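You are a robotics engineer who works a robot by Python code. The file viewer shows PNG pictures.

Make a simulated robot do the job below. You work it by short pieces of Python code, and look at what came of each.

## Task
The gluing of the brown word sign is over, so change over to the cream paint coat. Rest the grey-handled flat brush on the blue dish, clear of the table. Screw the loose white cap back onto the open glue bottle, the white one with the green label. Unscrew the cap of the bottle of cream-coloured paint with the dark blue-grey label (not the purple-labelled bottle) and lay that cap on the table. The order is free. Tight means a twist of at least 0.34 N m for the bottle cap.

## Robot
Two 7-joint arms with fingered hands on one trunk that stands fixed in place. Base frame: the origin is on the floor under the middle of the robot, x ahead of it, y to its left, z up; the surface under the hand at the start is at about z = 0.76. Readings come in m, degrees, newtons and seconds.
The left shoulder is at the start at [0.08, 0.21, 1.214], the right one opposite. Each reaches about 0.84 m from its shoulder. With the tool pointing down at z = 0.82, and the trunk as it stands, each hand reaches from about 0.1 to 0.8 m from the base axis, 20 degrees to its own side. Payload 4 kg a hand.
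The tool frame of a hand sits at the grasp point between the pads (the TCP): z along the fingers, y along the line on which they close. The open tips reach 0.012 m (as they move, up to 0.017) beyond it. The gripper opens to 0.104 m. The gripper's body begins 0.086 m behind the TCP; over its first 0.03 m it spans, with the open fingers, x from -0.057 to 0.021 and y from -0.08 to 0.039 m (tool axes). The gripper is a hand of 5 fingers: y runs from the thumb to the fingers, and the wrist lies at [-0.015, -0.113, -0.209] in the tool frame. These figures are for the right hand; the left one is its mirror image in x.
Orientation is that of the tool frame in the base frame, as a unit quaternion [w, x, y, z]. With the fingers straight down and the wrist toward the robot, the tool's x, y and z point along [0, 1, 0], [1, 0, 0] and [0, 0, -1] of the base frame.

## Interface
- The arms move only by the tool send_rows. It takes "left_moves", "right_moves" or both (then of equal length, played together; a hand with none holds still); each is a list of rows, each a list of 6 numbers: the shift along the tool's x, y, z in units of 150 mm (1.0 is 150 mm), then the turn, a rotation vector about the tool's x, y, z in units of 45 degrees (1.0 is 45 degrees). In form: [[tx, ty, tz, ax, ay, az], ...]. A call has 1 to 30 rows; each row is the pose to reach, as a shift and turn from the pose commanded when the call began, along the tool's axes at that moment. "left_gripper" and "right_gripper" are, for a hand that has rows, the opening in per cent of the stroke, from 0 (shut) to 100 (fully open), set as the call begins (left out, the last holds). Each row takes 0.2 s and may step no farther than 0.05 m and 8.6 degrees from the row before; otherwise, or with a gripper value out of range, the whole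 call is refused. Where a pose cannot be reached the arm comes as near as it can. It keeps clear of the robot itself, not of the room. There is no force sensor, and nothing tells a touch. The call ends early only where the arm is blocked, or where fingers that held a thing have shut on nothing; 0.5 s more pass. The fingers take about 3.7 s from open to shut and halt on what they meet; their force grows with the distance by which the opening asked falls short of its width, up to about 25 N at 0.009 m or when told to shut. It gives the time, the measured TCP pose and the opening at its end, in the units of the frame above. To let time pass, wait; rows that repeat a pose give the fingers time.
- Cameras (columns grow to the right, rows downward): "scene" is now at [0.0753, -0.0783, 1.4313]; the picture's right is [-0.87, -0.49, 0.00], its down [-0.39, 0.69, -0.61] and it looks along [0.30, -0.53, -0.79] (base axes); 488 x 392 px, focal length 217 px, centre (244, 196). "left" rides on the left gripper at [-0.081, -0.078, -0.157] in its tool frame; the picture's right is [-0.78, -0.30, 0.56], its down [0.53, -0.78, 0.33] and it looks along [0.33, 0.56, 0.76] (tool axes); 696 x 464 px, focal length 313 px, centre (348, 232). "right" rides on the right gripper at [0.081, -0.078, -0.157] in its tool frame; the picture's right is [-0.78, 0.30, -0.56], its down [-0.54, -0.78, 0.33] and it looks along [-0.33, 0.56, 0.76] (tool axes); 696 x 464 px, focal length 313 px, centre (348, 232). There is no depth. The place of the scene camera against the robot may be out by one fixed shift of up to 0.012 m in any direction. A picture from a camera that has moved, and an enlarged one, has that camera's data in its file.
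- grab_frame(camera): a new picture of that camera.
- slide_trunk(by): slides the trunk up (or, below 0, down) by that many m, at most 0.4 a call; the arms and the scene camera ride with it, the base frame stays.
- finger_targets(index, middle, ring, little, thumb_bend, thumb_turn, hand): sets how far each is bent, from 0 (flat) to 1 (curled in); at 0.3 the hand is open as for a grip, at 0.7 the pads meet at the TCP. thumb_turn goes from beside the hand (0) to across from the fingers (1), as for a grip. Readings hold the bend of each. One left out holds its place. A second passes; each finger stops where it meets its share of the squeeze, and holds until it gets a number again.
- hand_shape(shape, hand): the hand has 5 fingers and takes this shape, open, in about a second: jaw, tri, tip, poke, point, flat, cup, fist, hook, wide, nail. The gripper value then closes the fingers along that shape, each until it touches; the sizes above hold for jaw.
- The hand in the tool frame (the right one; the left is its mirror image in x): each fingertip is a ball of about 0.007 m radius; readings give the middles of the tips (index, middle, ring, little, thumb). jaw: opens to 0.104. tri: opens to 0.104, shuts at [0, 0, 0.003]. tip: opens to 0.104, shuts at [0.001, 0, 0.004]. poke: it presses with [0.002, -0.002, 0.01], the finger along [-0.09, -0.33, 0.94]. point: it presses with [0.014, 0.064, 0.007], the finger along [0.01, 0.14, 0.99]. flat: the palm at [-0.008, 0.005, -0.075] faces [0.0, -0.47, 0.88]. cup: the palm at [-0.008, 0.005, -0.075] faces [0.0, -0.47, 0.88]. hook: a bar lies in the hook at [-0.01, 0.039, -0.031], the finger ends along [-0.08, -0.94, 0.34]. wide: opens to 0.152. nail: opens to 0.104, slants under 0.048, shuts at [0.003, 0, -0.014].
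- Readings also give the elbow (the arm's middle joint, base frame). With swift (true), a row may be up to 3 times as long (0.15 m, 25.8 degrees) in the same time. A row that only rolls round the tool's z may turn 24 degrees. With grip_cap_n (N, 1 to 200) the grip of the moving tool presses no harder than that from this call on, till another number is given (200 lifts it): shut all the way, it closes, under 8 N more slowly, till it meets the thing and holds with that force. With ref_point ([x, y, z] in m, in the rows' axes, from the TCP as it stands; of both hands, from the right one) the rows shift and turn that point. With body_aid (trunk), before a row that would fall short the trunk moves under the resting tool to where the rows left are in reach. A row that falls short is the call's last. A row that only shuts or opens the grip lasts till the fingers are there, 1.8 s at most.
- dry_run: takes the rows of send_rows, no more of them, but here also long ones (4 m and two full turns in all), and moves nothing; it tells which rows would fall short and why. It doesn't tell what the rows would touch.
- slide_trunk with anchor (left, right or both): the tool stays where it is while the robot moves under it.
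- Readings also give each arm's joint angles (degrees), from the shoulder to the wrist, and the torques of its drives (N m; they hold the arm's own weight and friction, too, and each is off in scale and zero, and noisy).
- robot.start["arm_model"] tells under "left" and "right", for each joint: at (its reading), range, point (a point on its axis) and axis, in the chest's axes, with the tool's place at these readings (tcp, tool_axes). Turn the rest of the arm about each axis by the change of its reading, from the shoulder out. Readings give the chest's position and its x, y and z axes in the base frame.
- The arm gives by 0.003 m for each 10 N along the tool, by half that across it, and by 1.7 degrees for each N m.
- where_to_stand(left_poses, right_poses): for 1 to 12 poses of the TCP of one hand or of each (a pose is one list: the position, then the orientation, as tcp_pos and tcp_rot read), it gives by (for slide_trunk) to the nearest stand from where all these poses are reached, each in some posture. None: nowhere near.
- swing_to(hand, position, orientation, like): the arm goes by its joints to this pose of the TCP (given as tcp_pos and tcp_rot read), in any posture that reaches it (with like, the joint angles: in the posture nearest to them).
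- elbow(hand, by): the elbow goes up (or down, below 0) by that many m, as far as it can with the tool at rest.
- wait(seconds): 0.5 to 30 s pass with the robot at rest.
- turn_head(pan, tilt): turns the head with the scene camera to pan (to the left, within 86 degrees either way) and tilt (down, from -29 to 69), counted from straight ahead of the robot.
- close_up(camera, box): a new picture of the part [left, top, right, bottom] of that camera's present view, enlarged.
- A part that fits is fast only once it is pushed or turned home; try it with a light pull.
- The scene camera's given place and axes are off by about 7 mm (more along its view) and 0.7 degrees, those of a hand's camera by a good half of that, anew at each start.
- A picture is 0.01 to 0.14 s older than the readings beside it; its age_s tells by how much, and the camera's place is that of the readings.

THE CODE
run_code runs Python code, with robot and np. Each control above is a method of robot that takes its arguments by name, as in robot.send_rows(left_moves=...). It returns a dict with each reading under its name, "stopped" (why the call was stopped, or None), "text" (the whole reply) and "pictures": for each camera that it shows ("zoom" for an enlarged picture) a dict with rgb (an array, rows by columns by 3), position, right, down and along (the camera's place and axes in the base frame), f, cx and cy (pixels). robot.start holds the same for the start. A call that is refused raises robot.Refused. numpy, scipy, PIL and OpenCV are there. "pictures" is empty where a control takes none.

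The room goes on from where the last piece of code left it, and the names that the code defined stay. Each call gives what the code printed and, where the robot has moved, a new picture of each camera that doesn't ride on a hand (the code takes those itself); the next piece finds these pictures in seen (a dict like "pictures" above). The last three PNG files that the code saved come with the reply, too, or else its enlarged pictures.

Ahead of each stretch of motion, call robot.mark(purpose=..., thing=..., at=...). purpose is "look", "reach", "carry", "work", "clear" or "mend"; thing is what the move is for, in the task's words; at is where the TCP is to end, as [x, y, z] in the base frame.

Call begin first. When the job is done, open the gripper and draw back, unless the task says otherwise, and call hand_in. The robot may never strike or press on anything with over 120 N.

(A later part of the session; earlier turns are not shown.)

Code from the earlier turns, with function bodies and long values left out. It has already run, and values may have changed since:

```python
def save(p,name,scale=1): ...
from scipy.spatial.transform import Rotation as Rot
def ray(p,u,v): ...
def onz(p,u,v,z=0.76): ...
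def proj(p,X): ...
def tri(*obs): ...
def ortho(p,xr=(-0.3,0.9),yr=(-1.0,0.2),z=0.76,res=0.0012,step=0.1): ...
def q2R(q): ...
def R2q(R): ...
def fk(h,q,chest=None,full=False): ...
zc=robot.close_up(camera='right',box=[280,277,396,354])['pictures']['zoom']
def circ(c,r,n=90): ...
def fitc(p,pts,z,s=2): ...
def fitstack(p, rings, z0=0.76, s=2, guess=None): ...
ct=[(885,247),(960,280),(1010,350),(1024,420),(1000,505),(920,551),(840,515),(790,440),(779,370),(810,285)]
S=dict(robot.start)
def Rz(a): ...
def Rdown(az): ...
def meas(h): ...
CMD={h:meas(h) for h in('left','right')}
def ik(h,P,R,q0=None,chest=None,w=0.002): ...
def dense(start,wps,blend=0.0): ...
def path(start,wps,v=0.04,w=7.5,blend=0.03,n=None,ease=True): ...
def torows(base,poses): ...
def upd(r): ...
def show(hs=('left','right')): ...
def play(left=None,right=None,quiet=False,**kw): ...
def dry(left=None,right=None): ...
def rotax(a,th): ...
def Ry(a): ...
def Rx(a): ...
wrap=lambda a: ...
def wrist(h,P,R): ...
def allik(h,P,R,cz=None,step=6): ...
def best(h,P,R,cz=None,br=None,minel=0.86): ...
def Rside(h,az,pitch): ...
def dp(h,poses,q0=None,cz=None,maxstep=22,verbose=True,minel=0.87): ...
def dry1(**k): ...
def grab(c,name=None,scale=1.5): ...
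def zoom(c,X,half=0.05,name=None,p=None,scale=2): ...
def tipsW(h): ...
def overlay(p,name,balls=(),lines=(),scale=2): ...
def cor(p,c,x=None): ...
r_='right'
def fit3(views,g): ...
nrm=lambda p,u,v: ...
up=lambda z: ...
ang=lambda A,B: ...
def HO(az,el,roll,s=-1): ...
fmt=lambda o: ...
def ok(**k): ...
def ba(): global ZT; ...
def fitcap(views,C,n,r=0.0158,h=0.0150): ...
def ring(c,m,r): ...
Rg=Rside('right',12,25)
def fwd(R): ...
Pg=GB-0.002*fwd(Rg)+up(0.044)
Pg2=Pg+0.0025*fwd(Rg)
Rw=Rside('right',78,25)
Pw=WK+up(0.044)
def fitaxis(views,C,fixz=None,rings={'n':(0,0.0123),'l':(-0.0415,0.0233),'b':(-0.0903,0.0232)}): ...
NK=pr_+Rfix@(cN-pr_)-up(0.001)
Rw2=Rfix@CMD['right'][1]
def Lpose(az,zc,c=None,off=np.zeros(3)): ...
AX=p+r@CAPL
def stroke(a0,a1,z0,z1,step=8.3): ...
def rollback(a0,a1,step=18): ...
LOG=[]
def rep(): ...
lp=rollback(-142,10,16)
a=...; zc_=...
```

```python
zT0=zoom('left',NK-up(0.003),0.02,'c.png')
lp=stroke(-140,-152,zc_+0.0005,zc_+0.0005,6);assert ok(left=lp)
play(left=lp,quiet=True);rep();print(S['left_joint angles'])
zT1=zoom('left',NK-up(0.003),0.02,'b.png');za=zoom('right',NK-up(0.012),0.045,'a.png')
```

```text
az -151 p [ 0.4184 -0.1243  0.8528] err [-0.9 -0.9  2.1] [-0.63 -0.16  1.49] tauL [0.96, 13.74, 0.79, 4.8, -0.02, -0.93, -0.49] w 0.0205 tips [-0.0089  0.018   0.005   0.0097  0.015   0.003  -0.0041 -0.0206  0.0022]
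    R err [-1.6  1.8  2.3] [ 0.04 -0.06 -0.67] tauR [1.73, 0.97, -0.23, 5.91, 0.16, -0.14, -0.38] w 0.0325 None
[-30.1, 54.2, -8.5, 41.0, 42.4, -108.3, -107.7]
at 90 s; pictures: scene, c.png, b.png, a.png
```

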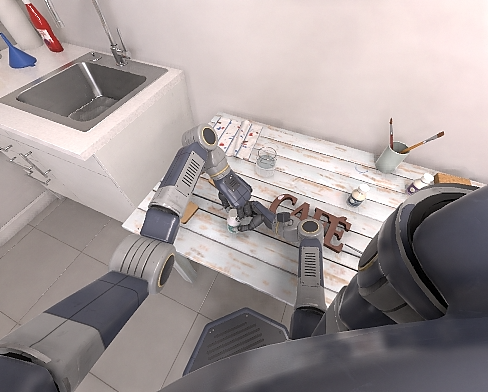

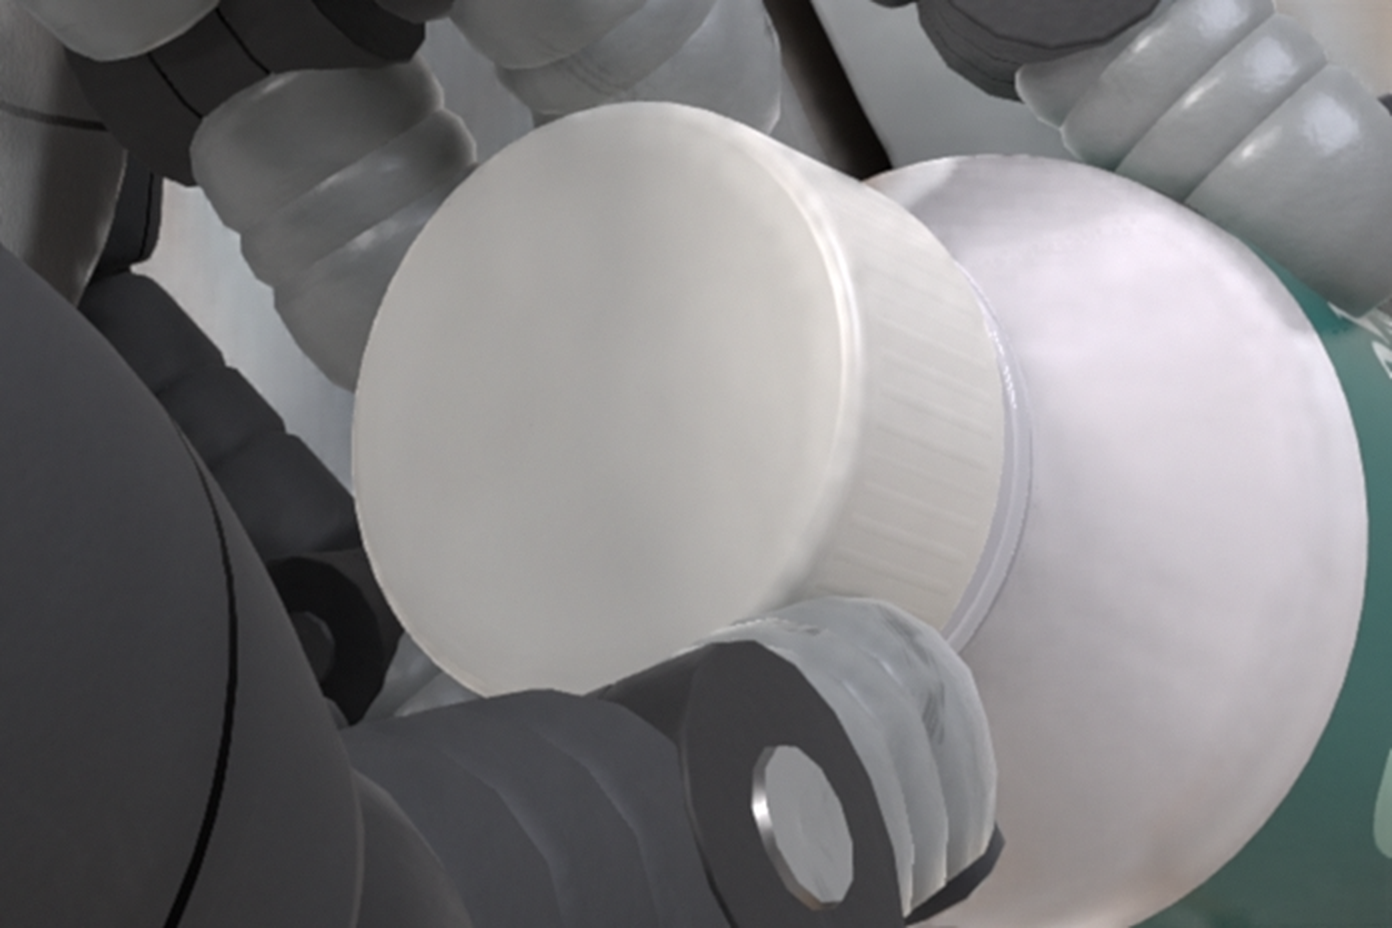

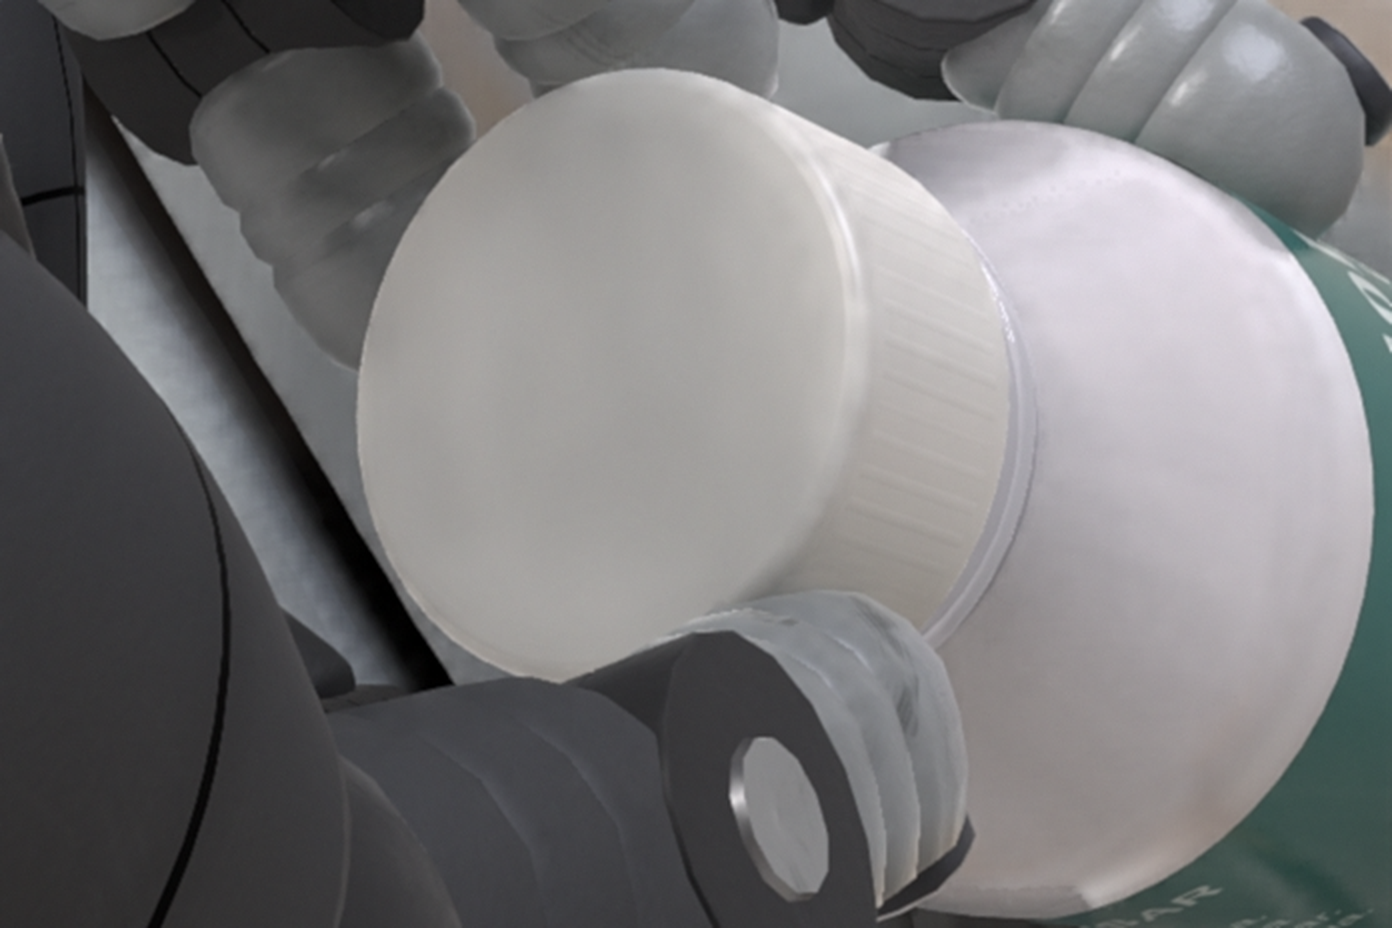

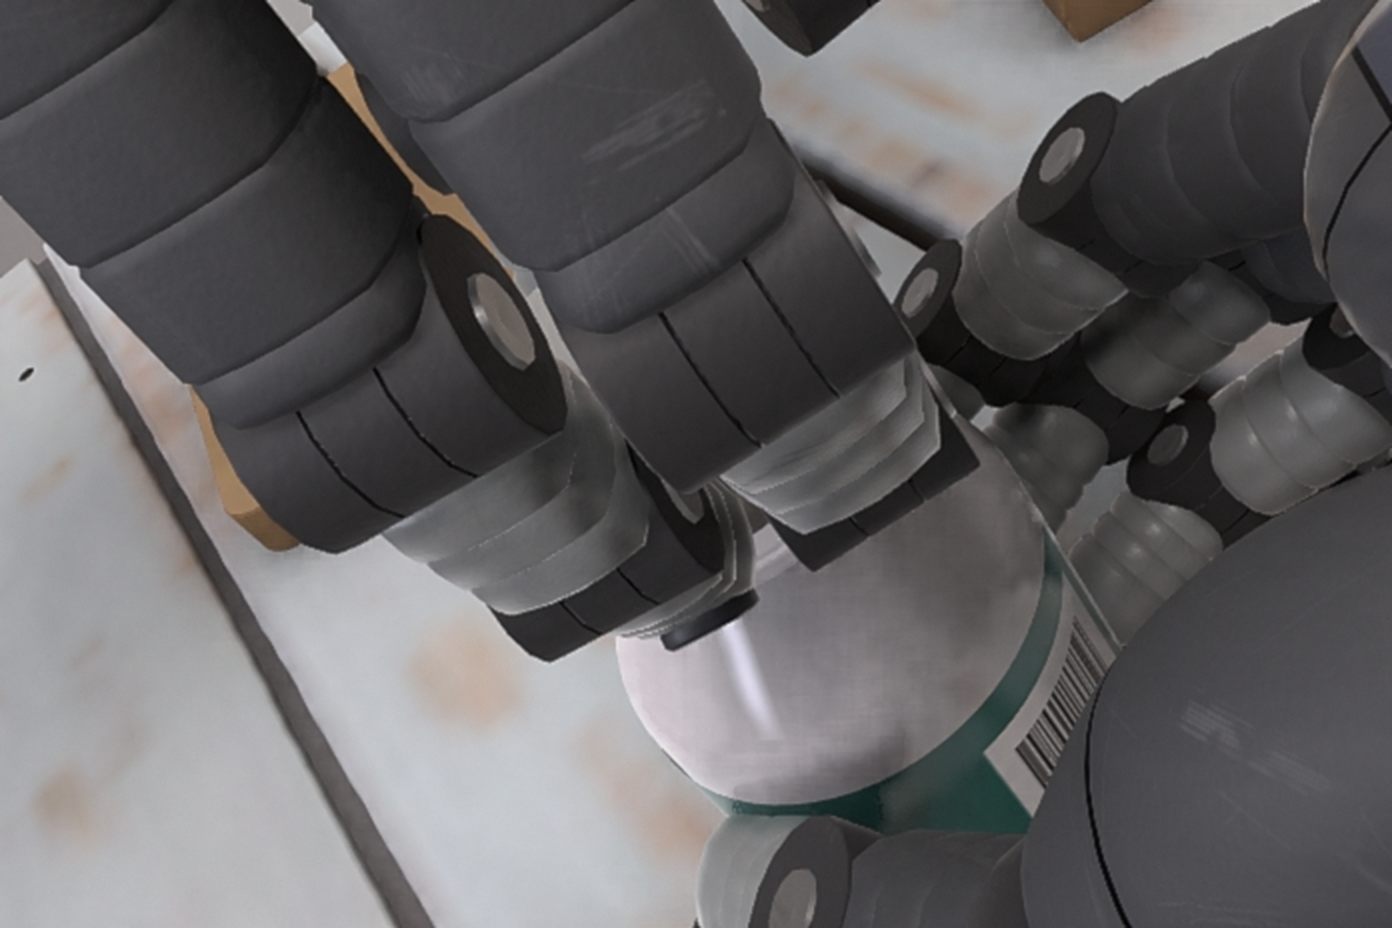

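```python
def wrench(h,q,dt):
    P,R,pts,axs=fk(h,q,S['chest position'],True)
    J=np.c_[np.cross(axs,P-pts),axs];W=1/np.array([.5,1.0,.4,.5,.12,.12,.04])
    pri=np.diag(1/np.array([8,8,8,.15,.15,2.]))
    A=np.vstack([J*W[:,None],pri]);x=np.linalg.lstsq(A,np.r_[np.array(dt)*W,np.zeros(6)],rcond=None)[0]
    return x.round(2),np.sqrt(np.linalg.inv(A.T@A)[5,5]).round(2)
free=np.array([0.55,13.04,0.62,5.02,0.71,-0.24,-0.11])
for s in (LOG[3],LOG[-2],LOG[-1]): print(wrench('left',s['left_joint angles'],np.array(s['left_joint torques'])-free))
for s in LOG[1:]: print('R',wrench('right',s['right_joint angles'],np.array(s['right_joint torques'])-np.array(LOG[4]['right_joint torques'])))
zz=zoom('scene',NK+[0.01,-0.03,0.01],0.06,'c.png');grab('right','r.png');ok(left=stroke(-152,-160,zc_+0.0005,zc_+0.0005,6))
```

```text
(array([ 2.94,  0.37,  0.71,  0.02,  0.01, -0.07]), np.float64(0.09))
(array([ 1.76,  2.41, -1.6 ,  0.06, -0.01, -0.35]), np.float64(0.09))
(array([ 1.43,  3.18,  0.46,  0.06, -0.02, -0.56]), np.float64(0.09))
R (array([-1.96, -0.8 ,  0.63, -0.  , -0.03,  0.09]), np.float64(0.38))
R (array([-1.31, -0.36,  0.  ,  0.  , -0.04, -0.01]), np.float64(0.38))
R (array([-2.8 , -0.78,  0.26, -0.01, -0.04,  0.02]), np.float64(0.38))
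R (array([0., 0., 0., 0., 0., 0.]), np.float64(0.38))
R (array([ 0.1 ,  0.2 ,  0.06, -0.  , -0.  ,  0.03]), np.float64(0.38))
R (array([ 0.22, -0.08, -0.21,  0.02,  0.02, -0.  ]), np.float64(0.38))
R (array([-0.33, -0.6 ,  0.32, -0.02, -0.02, -0.08]), np.float64(0.38))
R (array([-1.49, -1.3 ,  0.65, -0.02, -0.04,  0.  ]), np.float64(0.38))
R (array([-1.64, -0.98,  0.42, -0.02, -0.  , -0.08]), np.float64(0.38))
R (array([-2.29, -1.78,  1.1 , -0.01, -0.01,  0.13]), np.float64(0.38))
R (array([-2.69, -2.14,  1.61, -0.01, -0.01,  0.17]), np.float64(0.38))
at 90 s; pictures: scene, c.png, r.png
```

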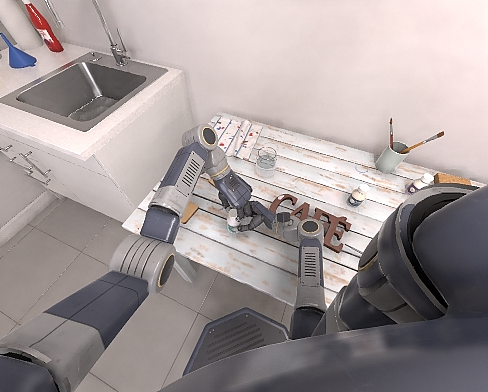

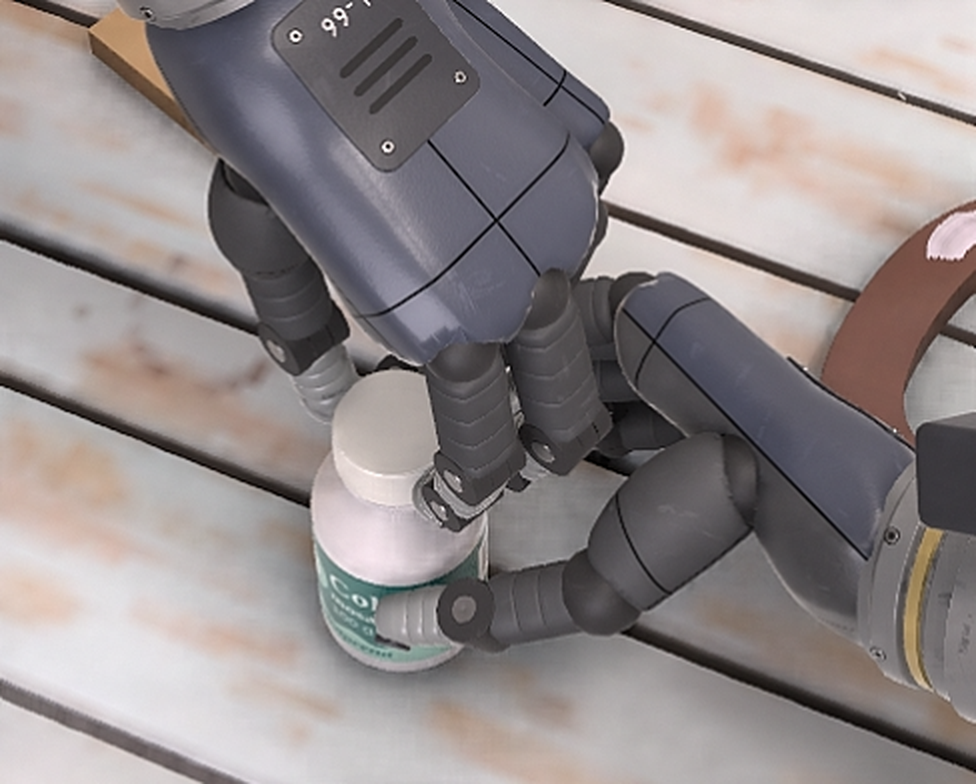

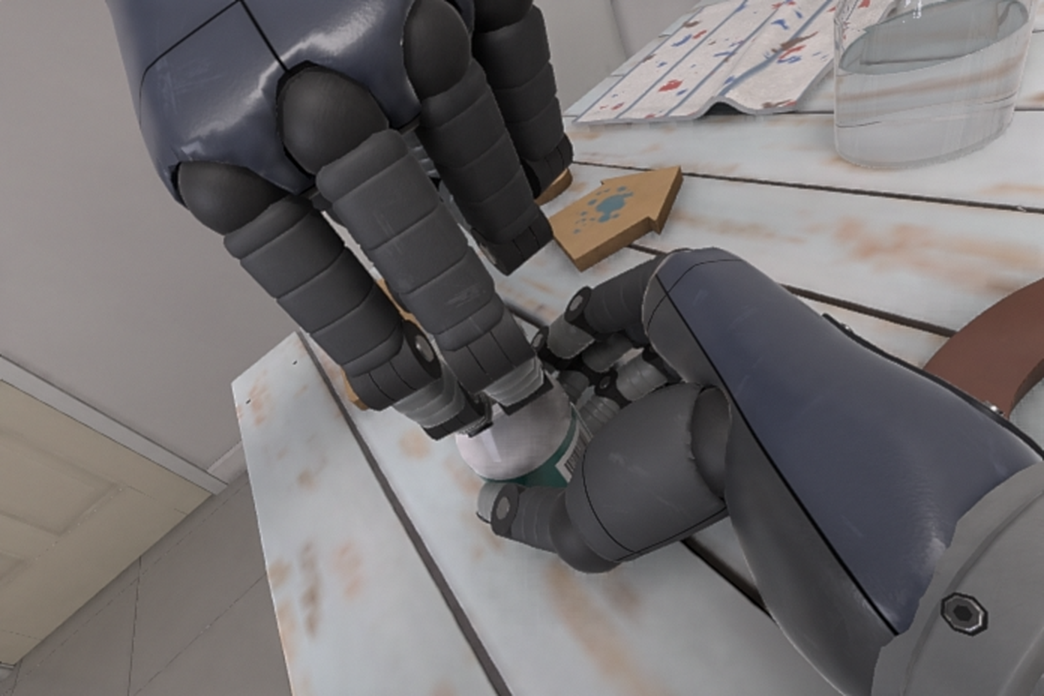

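```python
play(left=stroke(-152,-159,zc_+0.0005,zc_+0.0005,7),quiet=True);rep()
s=LOG[-1];print(wrench('left',s['left_joint angles'],np.array(s['left_joint torques'])-free))
zT2=zoom('left',NK-up(0.003),0.02,'b.png');za=zoom('right',NK-up(0.012),0.045,'a.png')
```

```text
az -158 p [ 0.4184 -0.124   0.8528] err [-0.9 -0.6  2.1] [-0.25  0.04  1.27] tauL [1.52, 14.24, 0.31, 4.11, -0.27, -1.18, -0.48] w 0.0205 tips [-0.0091  0.0189  0.0041  0.0097  0.015   0.003  -0.0041 -0.0206  0.0022]
    R err [-1.5  2.   2.2] [ 0.08 -0.07 -0.97] tauR [1.74, 1.16, -0.17, 5.97, 0.19, -0.09, -0.4] w 0.0325 None
(array([ 1.5 ,  4.52,  0.29,  0.06, -0.  , -0.63]), np.float64(0.09))
at 91 s; pictures: scene, b.png, a.png
```

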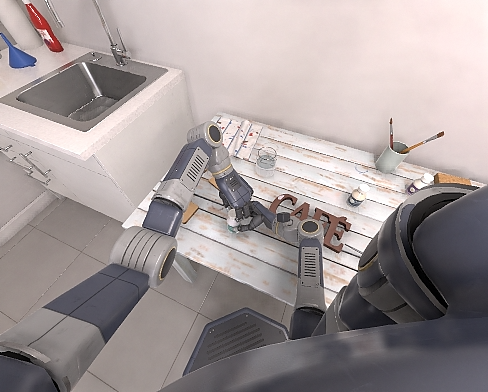

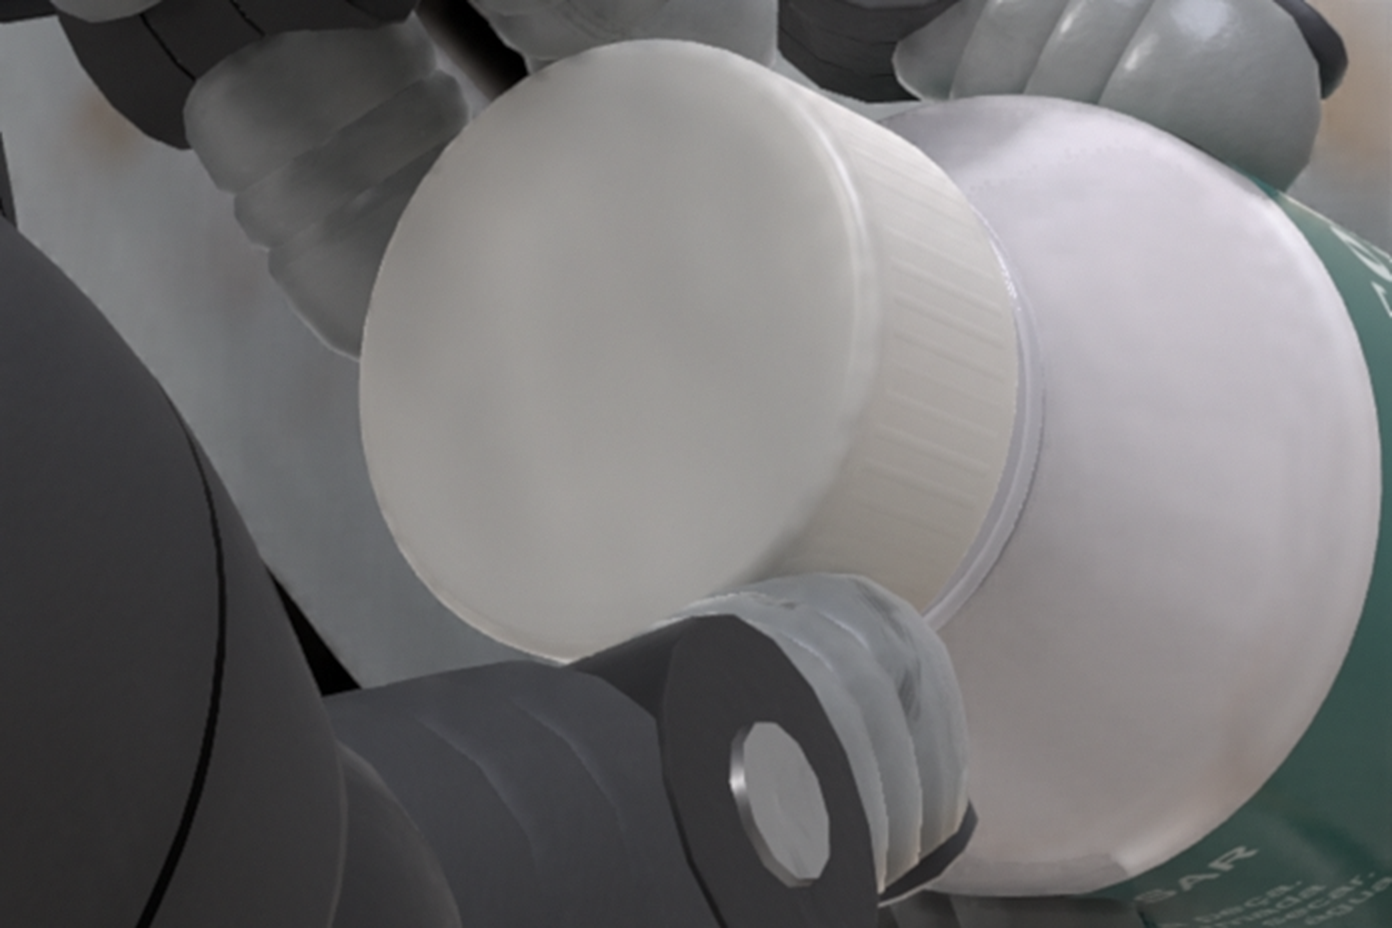

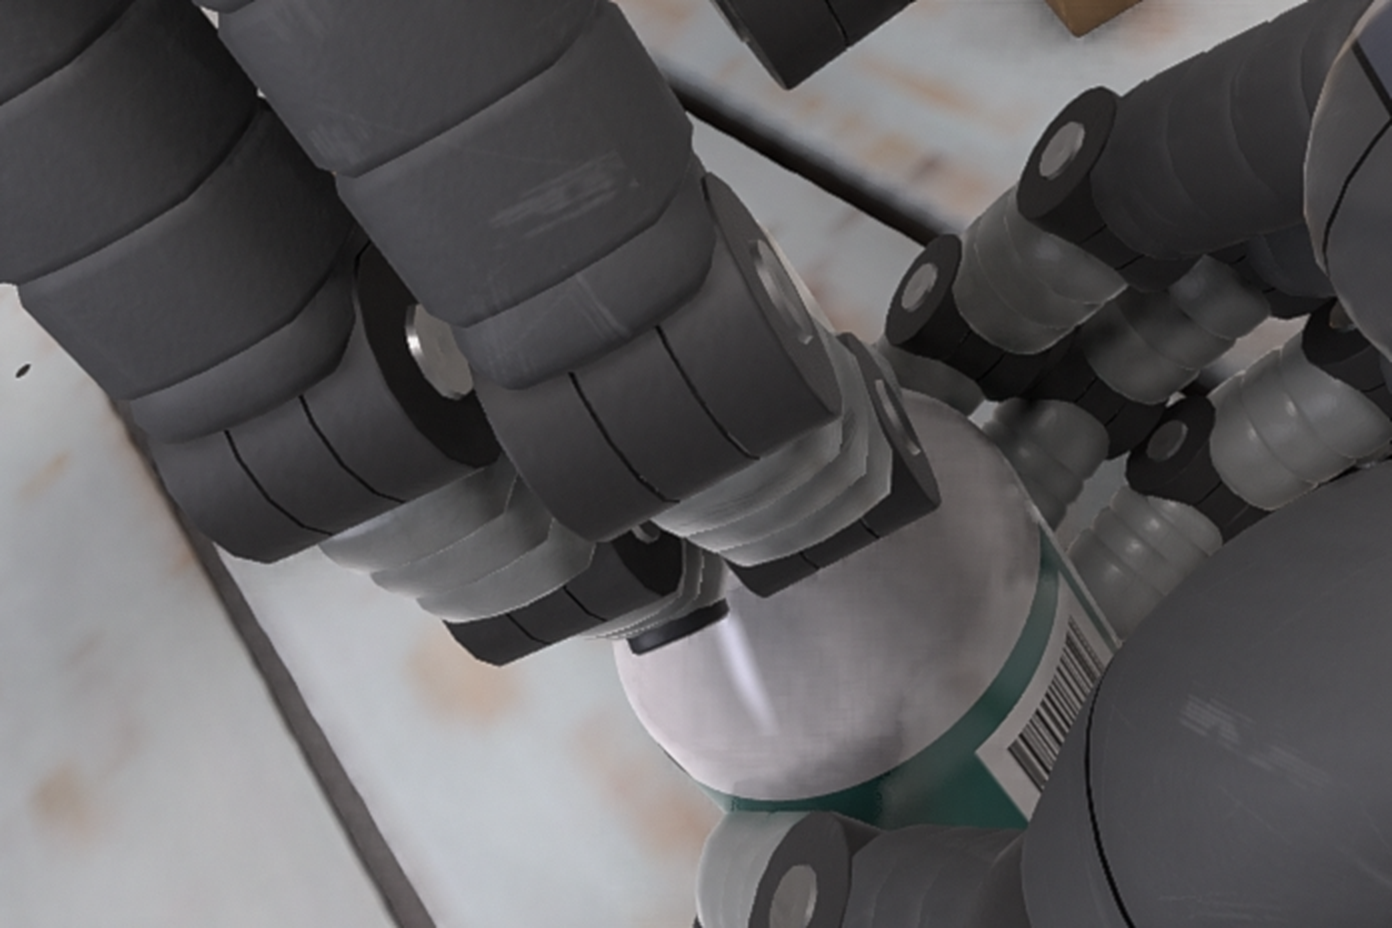

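```python
robot.mark(purpose='clear',thing='white cap of the glue bottle',at=[0.42,-0.10,0.935])
play(left=[CMD['left']],left_gripper=44,quiet=True);rep();assert S['left_width']>0.037
print(wrench('left',LOG[-2]['left_joint angles'],np.array(LOG[-2]['left_joint torques'])-np.array(LOG[-1]['left_joint torques'])))
p0=CMD['left'][0]
lp=path(CMD['left'],[(p0+up(0.03),Rdown(-150)),(p0+[0,0.035,0.075],Rdown(-135))],v=0.025,w=6,blend=0.012);assert ok(left=lp)
play(left=lp)
za=zoom('right',NK-up(0.012),0.045,'a.png');zz=zoom('scene',NK-up(0.03),0.06,'c.png')
```

```text
az -159 p [ 0.4195 -0.1231  0.8521] err [0.2 0.3 1.4] [ 0.03 -0.16  0.1 ] tauL [0.28, 14.02, 1.3, 5.13, 0.71, -0.35, -0.07] w 0.0465 tips [-0.0094  0.0301  0.0036  0.0085  0.0301  0.0046 -0.0014 -0.0312  0.0032]
    R err [-2.3  2.4  3.6] [0.36 0.03 0.07] tauR [1.65, 1.45, -0.39, 5.12, 0.02, 0.5, -0.38] w 0.0325 None
(array([ 1.4 ,  4.32, -1.11,  0.04,  0.  , -0.64]), np.float64(0.09))
t 94.7 stopped None chest [0.0026, 0.0007, 1.2086]
left [ 0.4192 -0.0887  0.9247] err mm [-0.1 -0.3 -1. ] deg [-0.03 -0.36 -0.03] w 0.0465 bend [0.53, 0.52, 0.95, 0.96, 0.52, 1.0]
   q [-22.7, 50.2, -10.4, 63.5, 48.9, -115.2, -85.3] tau [-0.13, 13.56, 1.82, 4.08, 0.76, 0.03, -0.14] elbow [0.2816, 0.1285, 1.0018]
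at 95 s; pictures: scene, a.png, c.png
```

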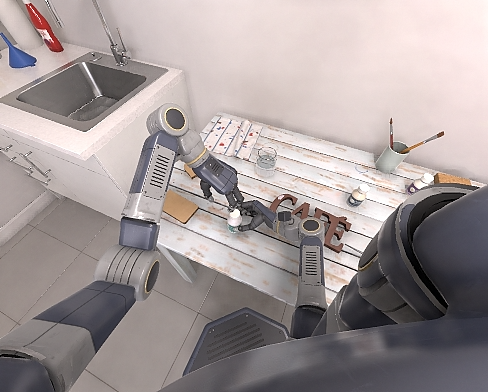

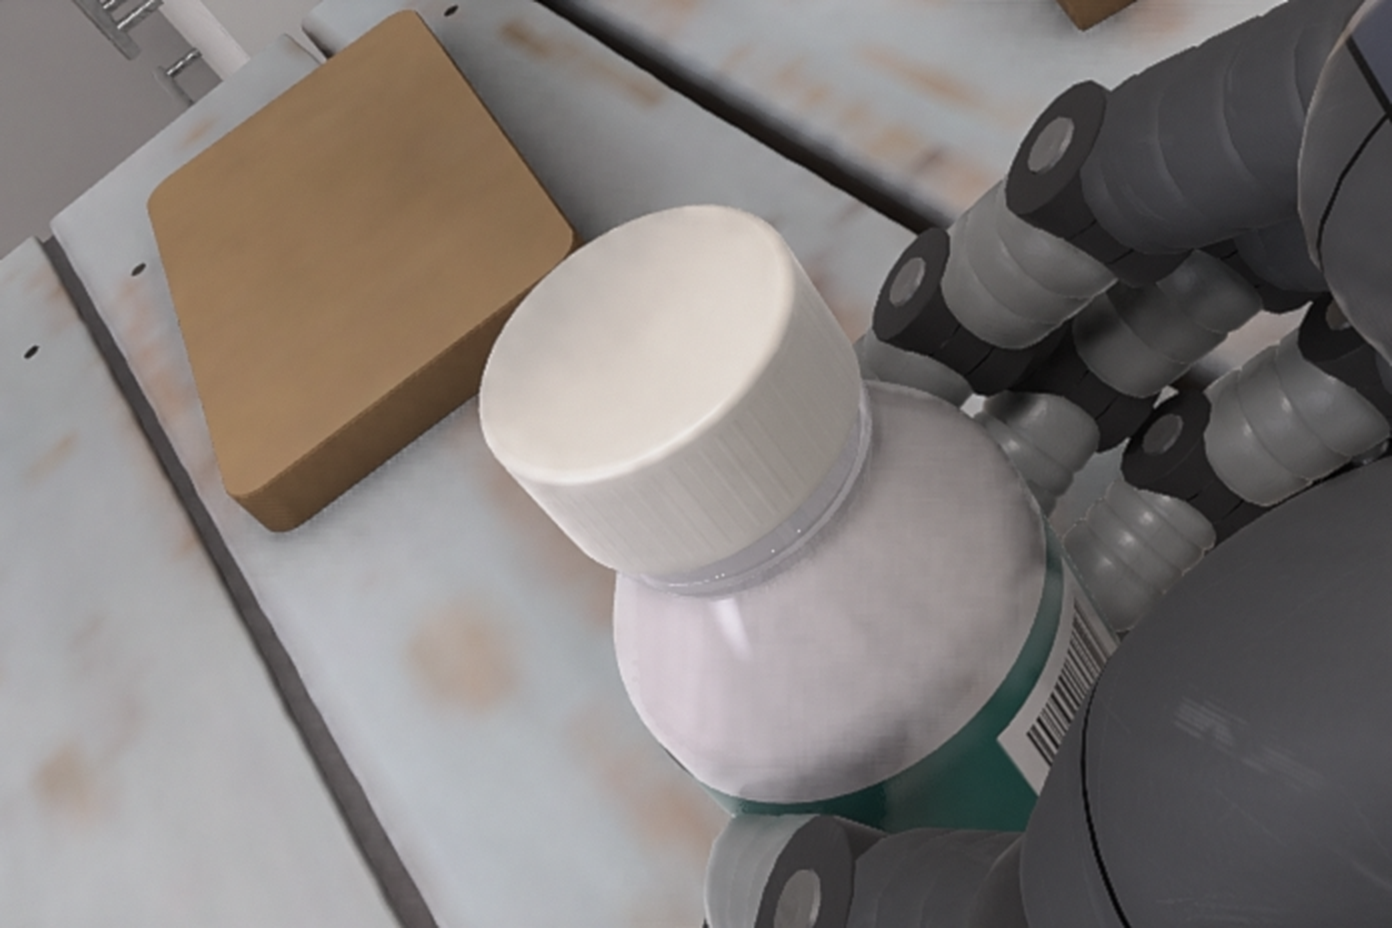

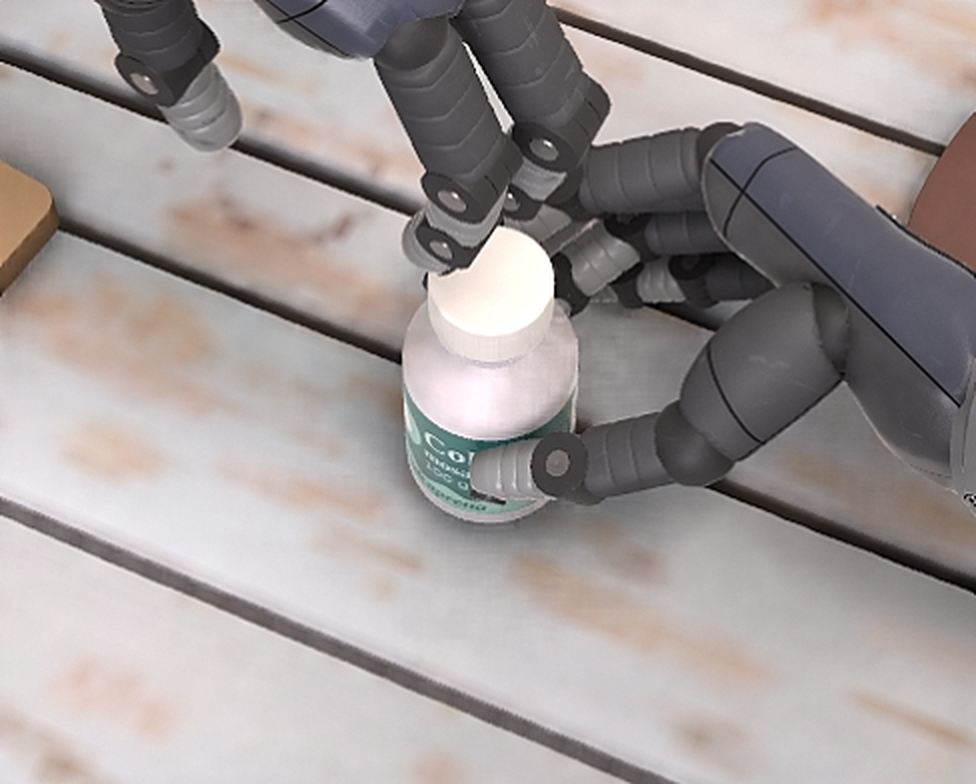

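```python
Rg2=Rz(14-78)@Rw2;Pg3=Pg2+[0.002,-0.003,0.0]
robot.mark(purpose='carry',thing='glue bottle',at=[float(x) for x in Pg3])
rp=path(CMD['right'],[(Pw+up(0.04)-0.02*fwd(Rw),Rw2),(Pg3+up(0.045),Rg2),(Pg3+up(0.012),Rg2)],v=0.032,w=7,blend=0.018)+[(Pg3+up(0.005),Rg2),(Pg3,Rg2)]
assert ok(right=rp)
play(right=rp)
zz=zoom('scene',Pg-0.03*fwd(Rg),0.1,'c.png')
```

```text
t 98.1 stopped None chest [0.0028, -0.0008, 1.2089]
right [ 0.4038 -0.4413  0.8063] err mm [0.5 1.1 3.3] deg [-0.3  -0.11  0.04] w 0.0333 bend [0.57, 0.58, 0.6, 0.45, 0.55, 1.0]
   q [82.4, -17.0, -17.3, 94.1, 68.2, -37.4, -12.6] tau [1.05, 2.36, -1.04, 6.43, 0.43, 0.3, -0.16] elbow [0.0607, -0.1034, 0.9262]
at 98 s; pictures: scene, c.png
```

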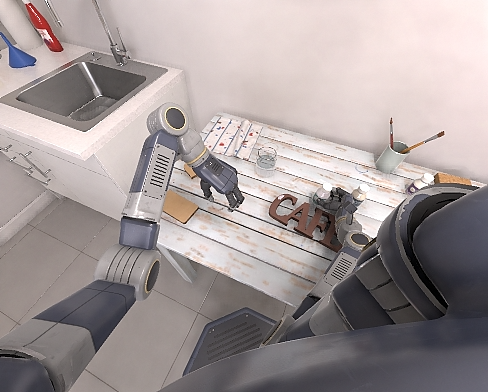

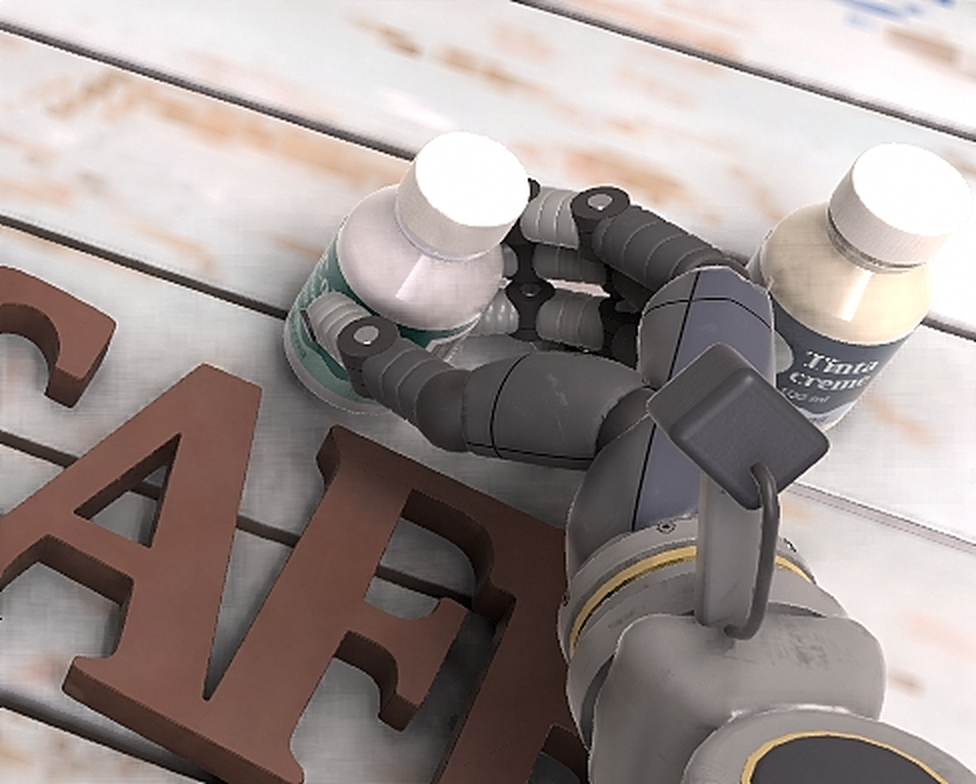

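```python
robot.mark(purpose='clear',thing='glue bottle',at=[float(x) for x in Pg3-0.05*fwd(Rg)+up(0.1)])
play(right=[CMD['right']],right_gripper=74,quiet=True);print(S['right_width']);assert S['right_width']>0.068
Rcr=Rside('right',-8,25);CB=np.array([0.3525,-0.549,0.759])
robot.mark(purpose='reach',thing='bottle of cream-coloured paint',at=[float(x) for x in CB+up(0.044)])
rp=path(CMD['right'],[(Pg3-0.02*fwd(Rg)+up(0.035)+[0,0.003,0],Rg),(Pg3-0.055*fwd(Rg)+up(0.112)+[0,0.005,0],Rside('right',8,25)),(CB-0.035*fwd(Rcr)+up(0.155),Rcr),(CB-0.025*fwd(Rcr)+up(0.09),Rcr)],v=0.03,blend=0.018)
assert ok(right=rp+[(CB+up(0.044),Rcr)])
play(right=rp)
za=zoom('right',CB+up(0.07),0.06,'a.png');zz=zoom('scene',CB+[0,0.05,0.04],0.13,'c.png')
```

```text
0.0777
t 102.4 stopped None chest [0.0026, -0.0011, 1.2089]
right [ 0.328  -0.5435  0.8515] err mm [0.3 2.  2.5] deg [-0.07 -0.11  0.21] w 0.0777 bend [0.4, 0.41, 0.4, 0.41, 0.4, 0.99]
   q [84.1, -15.1, -10.1, 101.7, 53.3, -30.8, 12.9] tau [1.26, 2.89, -1.21, 7.85, 0.51, 0.72, -0.06] elbow [0.0672, -0.1131, 0.9227]
at 102 s; pictures: scene, a.png, c.png
```

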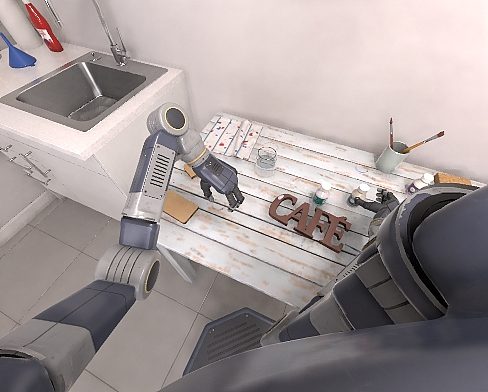

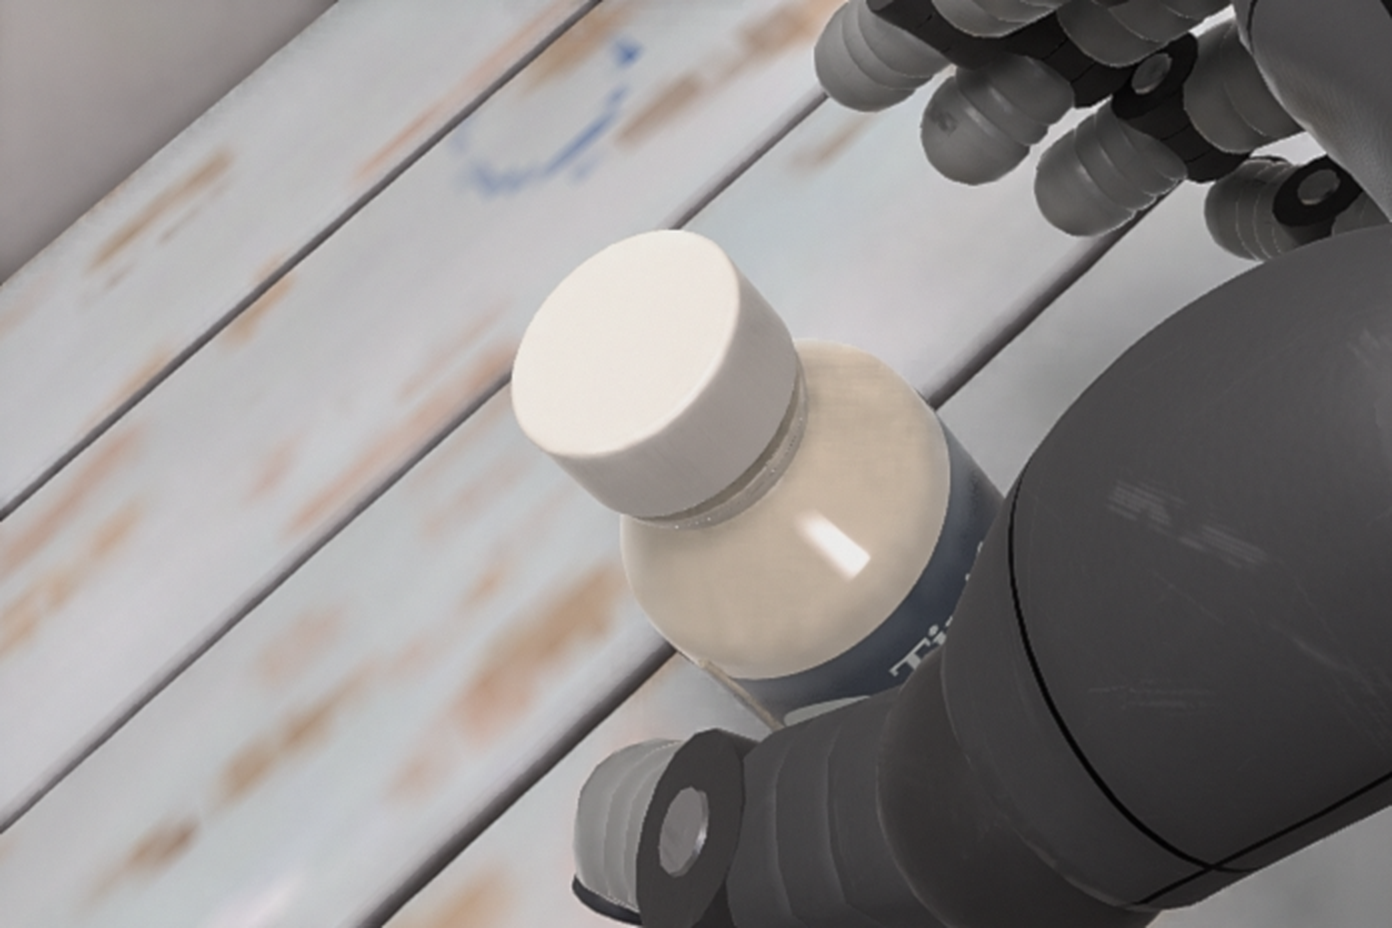

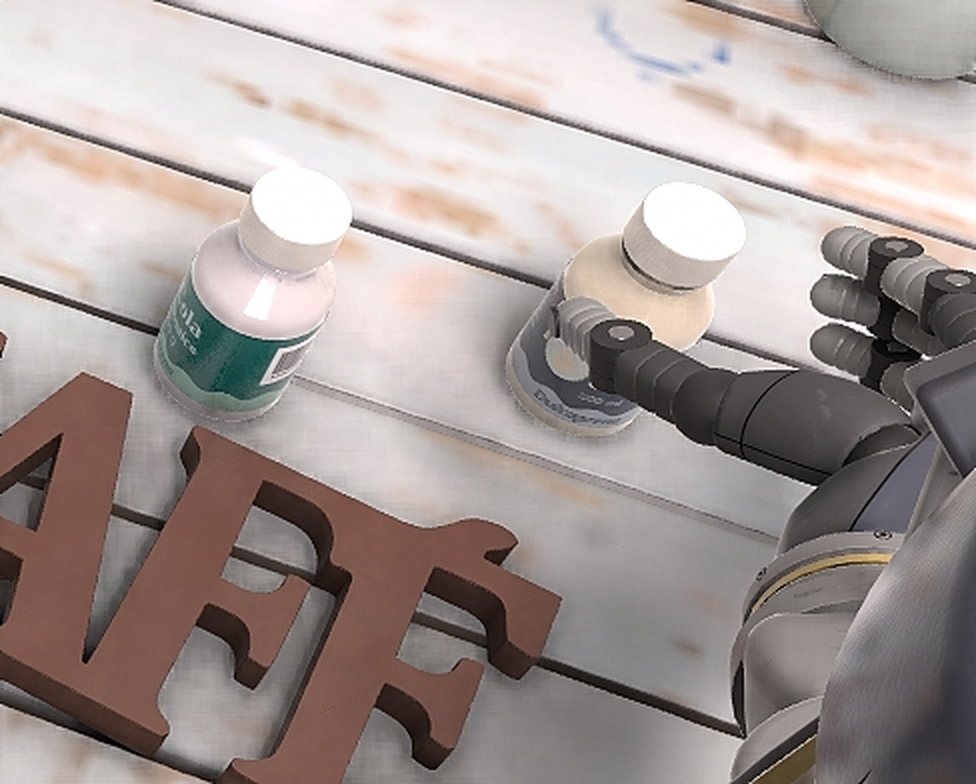

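```python
cR=cor(za,r_);ctp=[(670,229),(600,251),(540,310),(511,385),(520,428),(700,236)];lp_=[(940,425),(950,490),(930,565),(880,628),(810,669),(745,680)]
f1=fitc(cR,ctp,0.8528);f2=fitc(cR,lp_,0.8095);print(f1,f2,fit3([(cR,ctp),(cor(zc,r_),ct)],[*CB[:2],0.853,0.015]))
cb_=(f1[0][:2]+f2[0][:2])/2;assert np.linalg.norm(cb_-CB[:2])<0.005
CB[:2]=cb_
Pk=CB+up(0.0435)+0.001*fwd(Rcr)+[0,-0.0015,0]
play(right=path(CMD['right'],[(Pk,Rcr)],v=0.018));print(tipsW('right'));p,r=meas('right');print('a,lat',(CB-p)@fwd(Rcr),(CB-p)@Rcr[:,1])
assert not S['stopped']
play(right=[CMD['right']],right_gripper=0,grip_cap_n=200);print(S['right_fingertips']);mk=meas('right')
zk=zoom('right',CB+up(0.06),0.055,'a.png');zz=zoom('scene',CB+[-0.04,0.04,0.04],0.13,'c.png')
```

```text
(array([ 0.3542, -0.5501,  0.0157]), np.float64(0.00016298435582438875)) (array([ 0.3541, -0.5499,  0.023 ]), np.float64(0.00019115001412526797)) (array([ 0.3527, -0.5502,  0.8545,  0.0153]), np.float64(0.0012873854317177764))
t 103.9 stopped None chest [0.0027, -0.001, 1.2089]
right [ 0.3549 -0.5502  0.8035] err mm [-0.2  1.4  1. ] deg [-0.06  0.04  0.21] w 0.0777 bend [0.4, 0.41, 0.4, 0.41, 0.4, 0.99]
   q [80.5, -11.2, -12.3, 90.0, 61.3, -21.4, 5.1] tau [1.27, 4.51, -0.64, 7.35, 0.49, 0.39, -0.14] elbow [0.0624, -0.1345, 0.9159]
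[[ 0.3539 -0.5963  0.8076]
 [ 0.3477 -0.5942  0.7922]
 [ 0.3372 -0.5944  0.7786]
 [ 0.318  -0.5925  0.7705]
 [ 0.3631 -0.5049  0.8014]]
a,lat -0.000762160513080188 -9.279648962469445e-05
t 106.6 stopped None chest [0.0026, -0.001, 1.2089]
right [ 0.3546 -0.5503  0.8036] err mm [-0.5  1.3  1.1] deg [-0.09  0.14  0.05] w 0.0332 bend [0.57, 0.56, 0.59, 0.62, 0.55, 1.0]
   q [80.5, -11.2, -12.3, 90.1, 61.1, -21.4, 5.3] tau [1.01, 3.91, -0.78, 7.26, 0.44, 0.44, -0.14] elbow [0.0624, -0.1345, 0.9159]
[[0.0052, 0.0237, 0.0044], [-0.0121, 0.0251, 0.0036], [-0.0271, 0.0226, 0.0], [-0.0427, 0.0188, -0.0112], [0.001, -0.0289, 0.0026]]
at 107 s; pictures: scene, a.png, c.png
```

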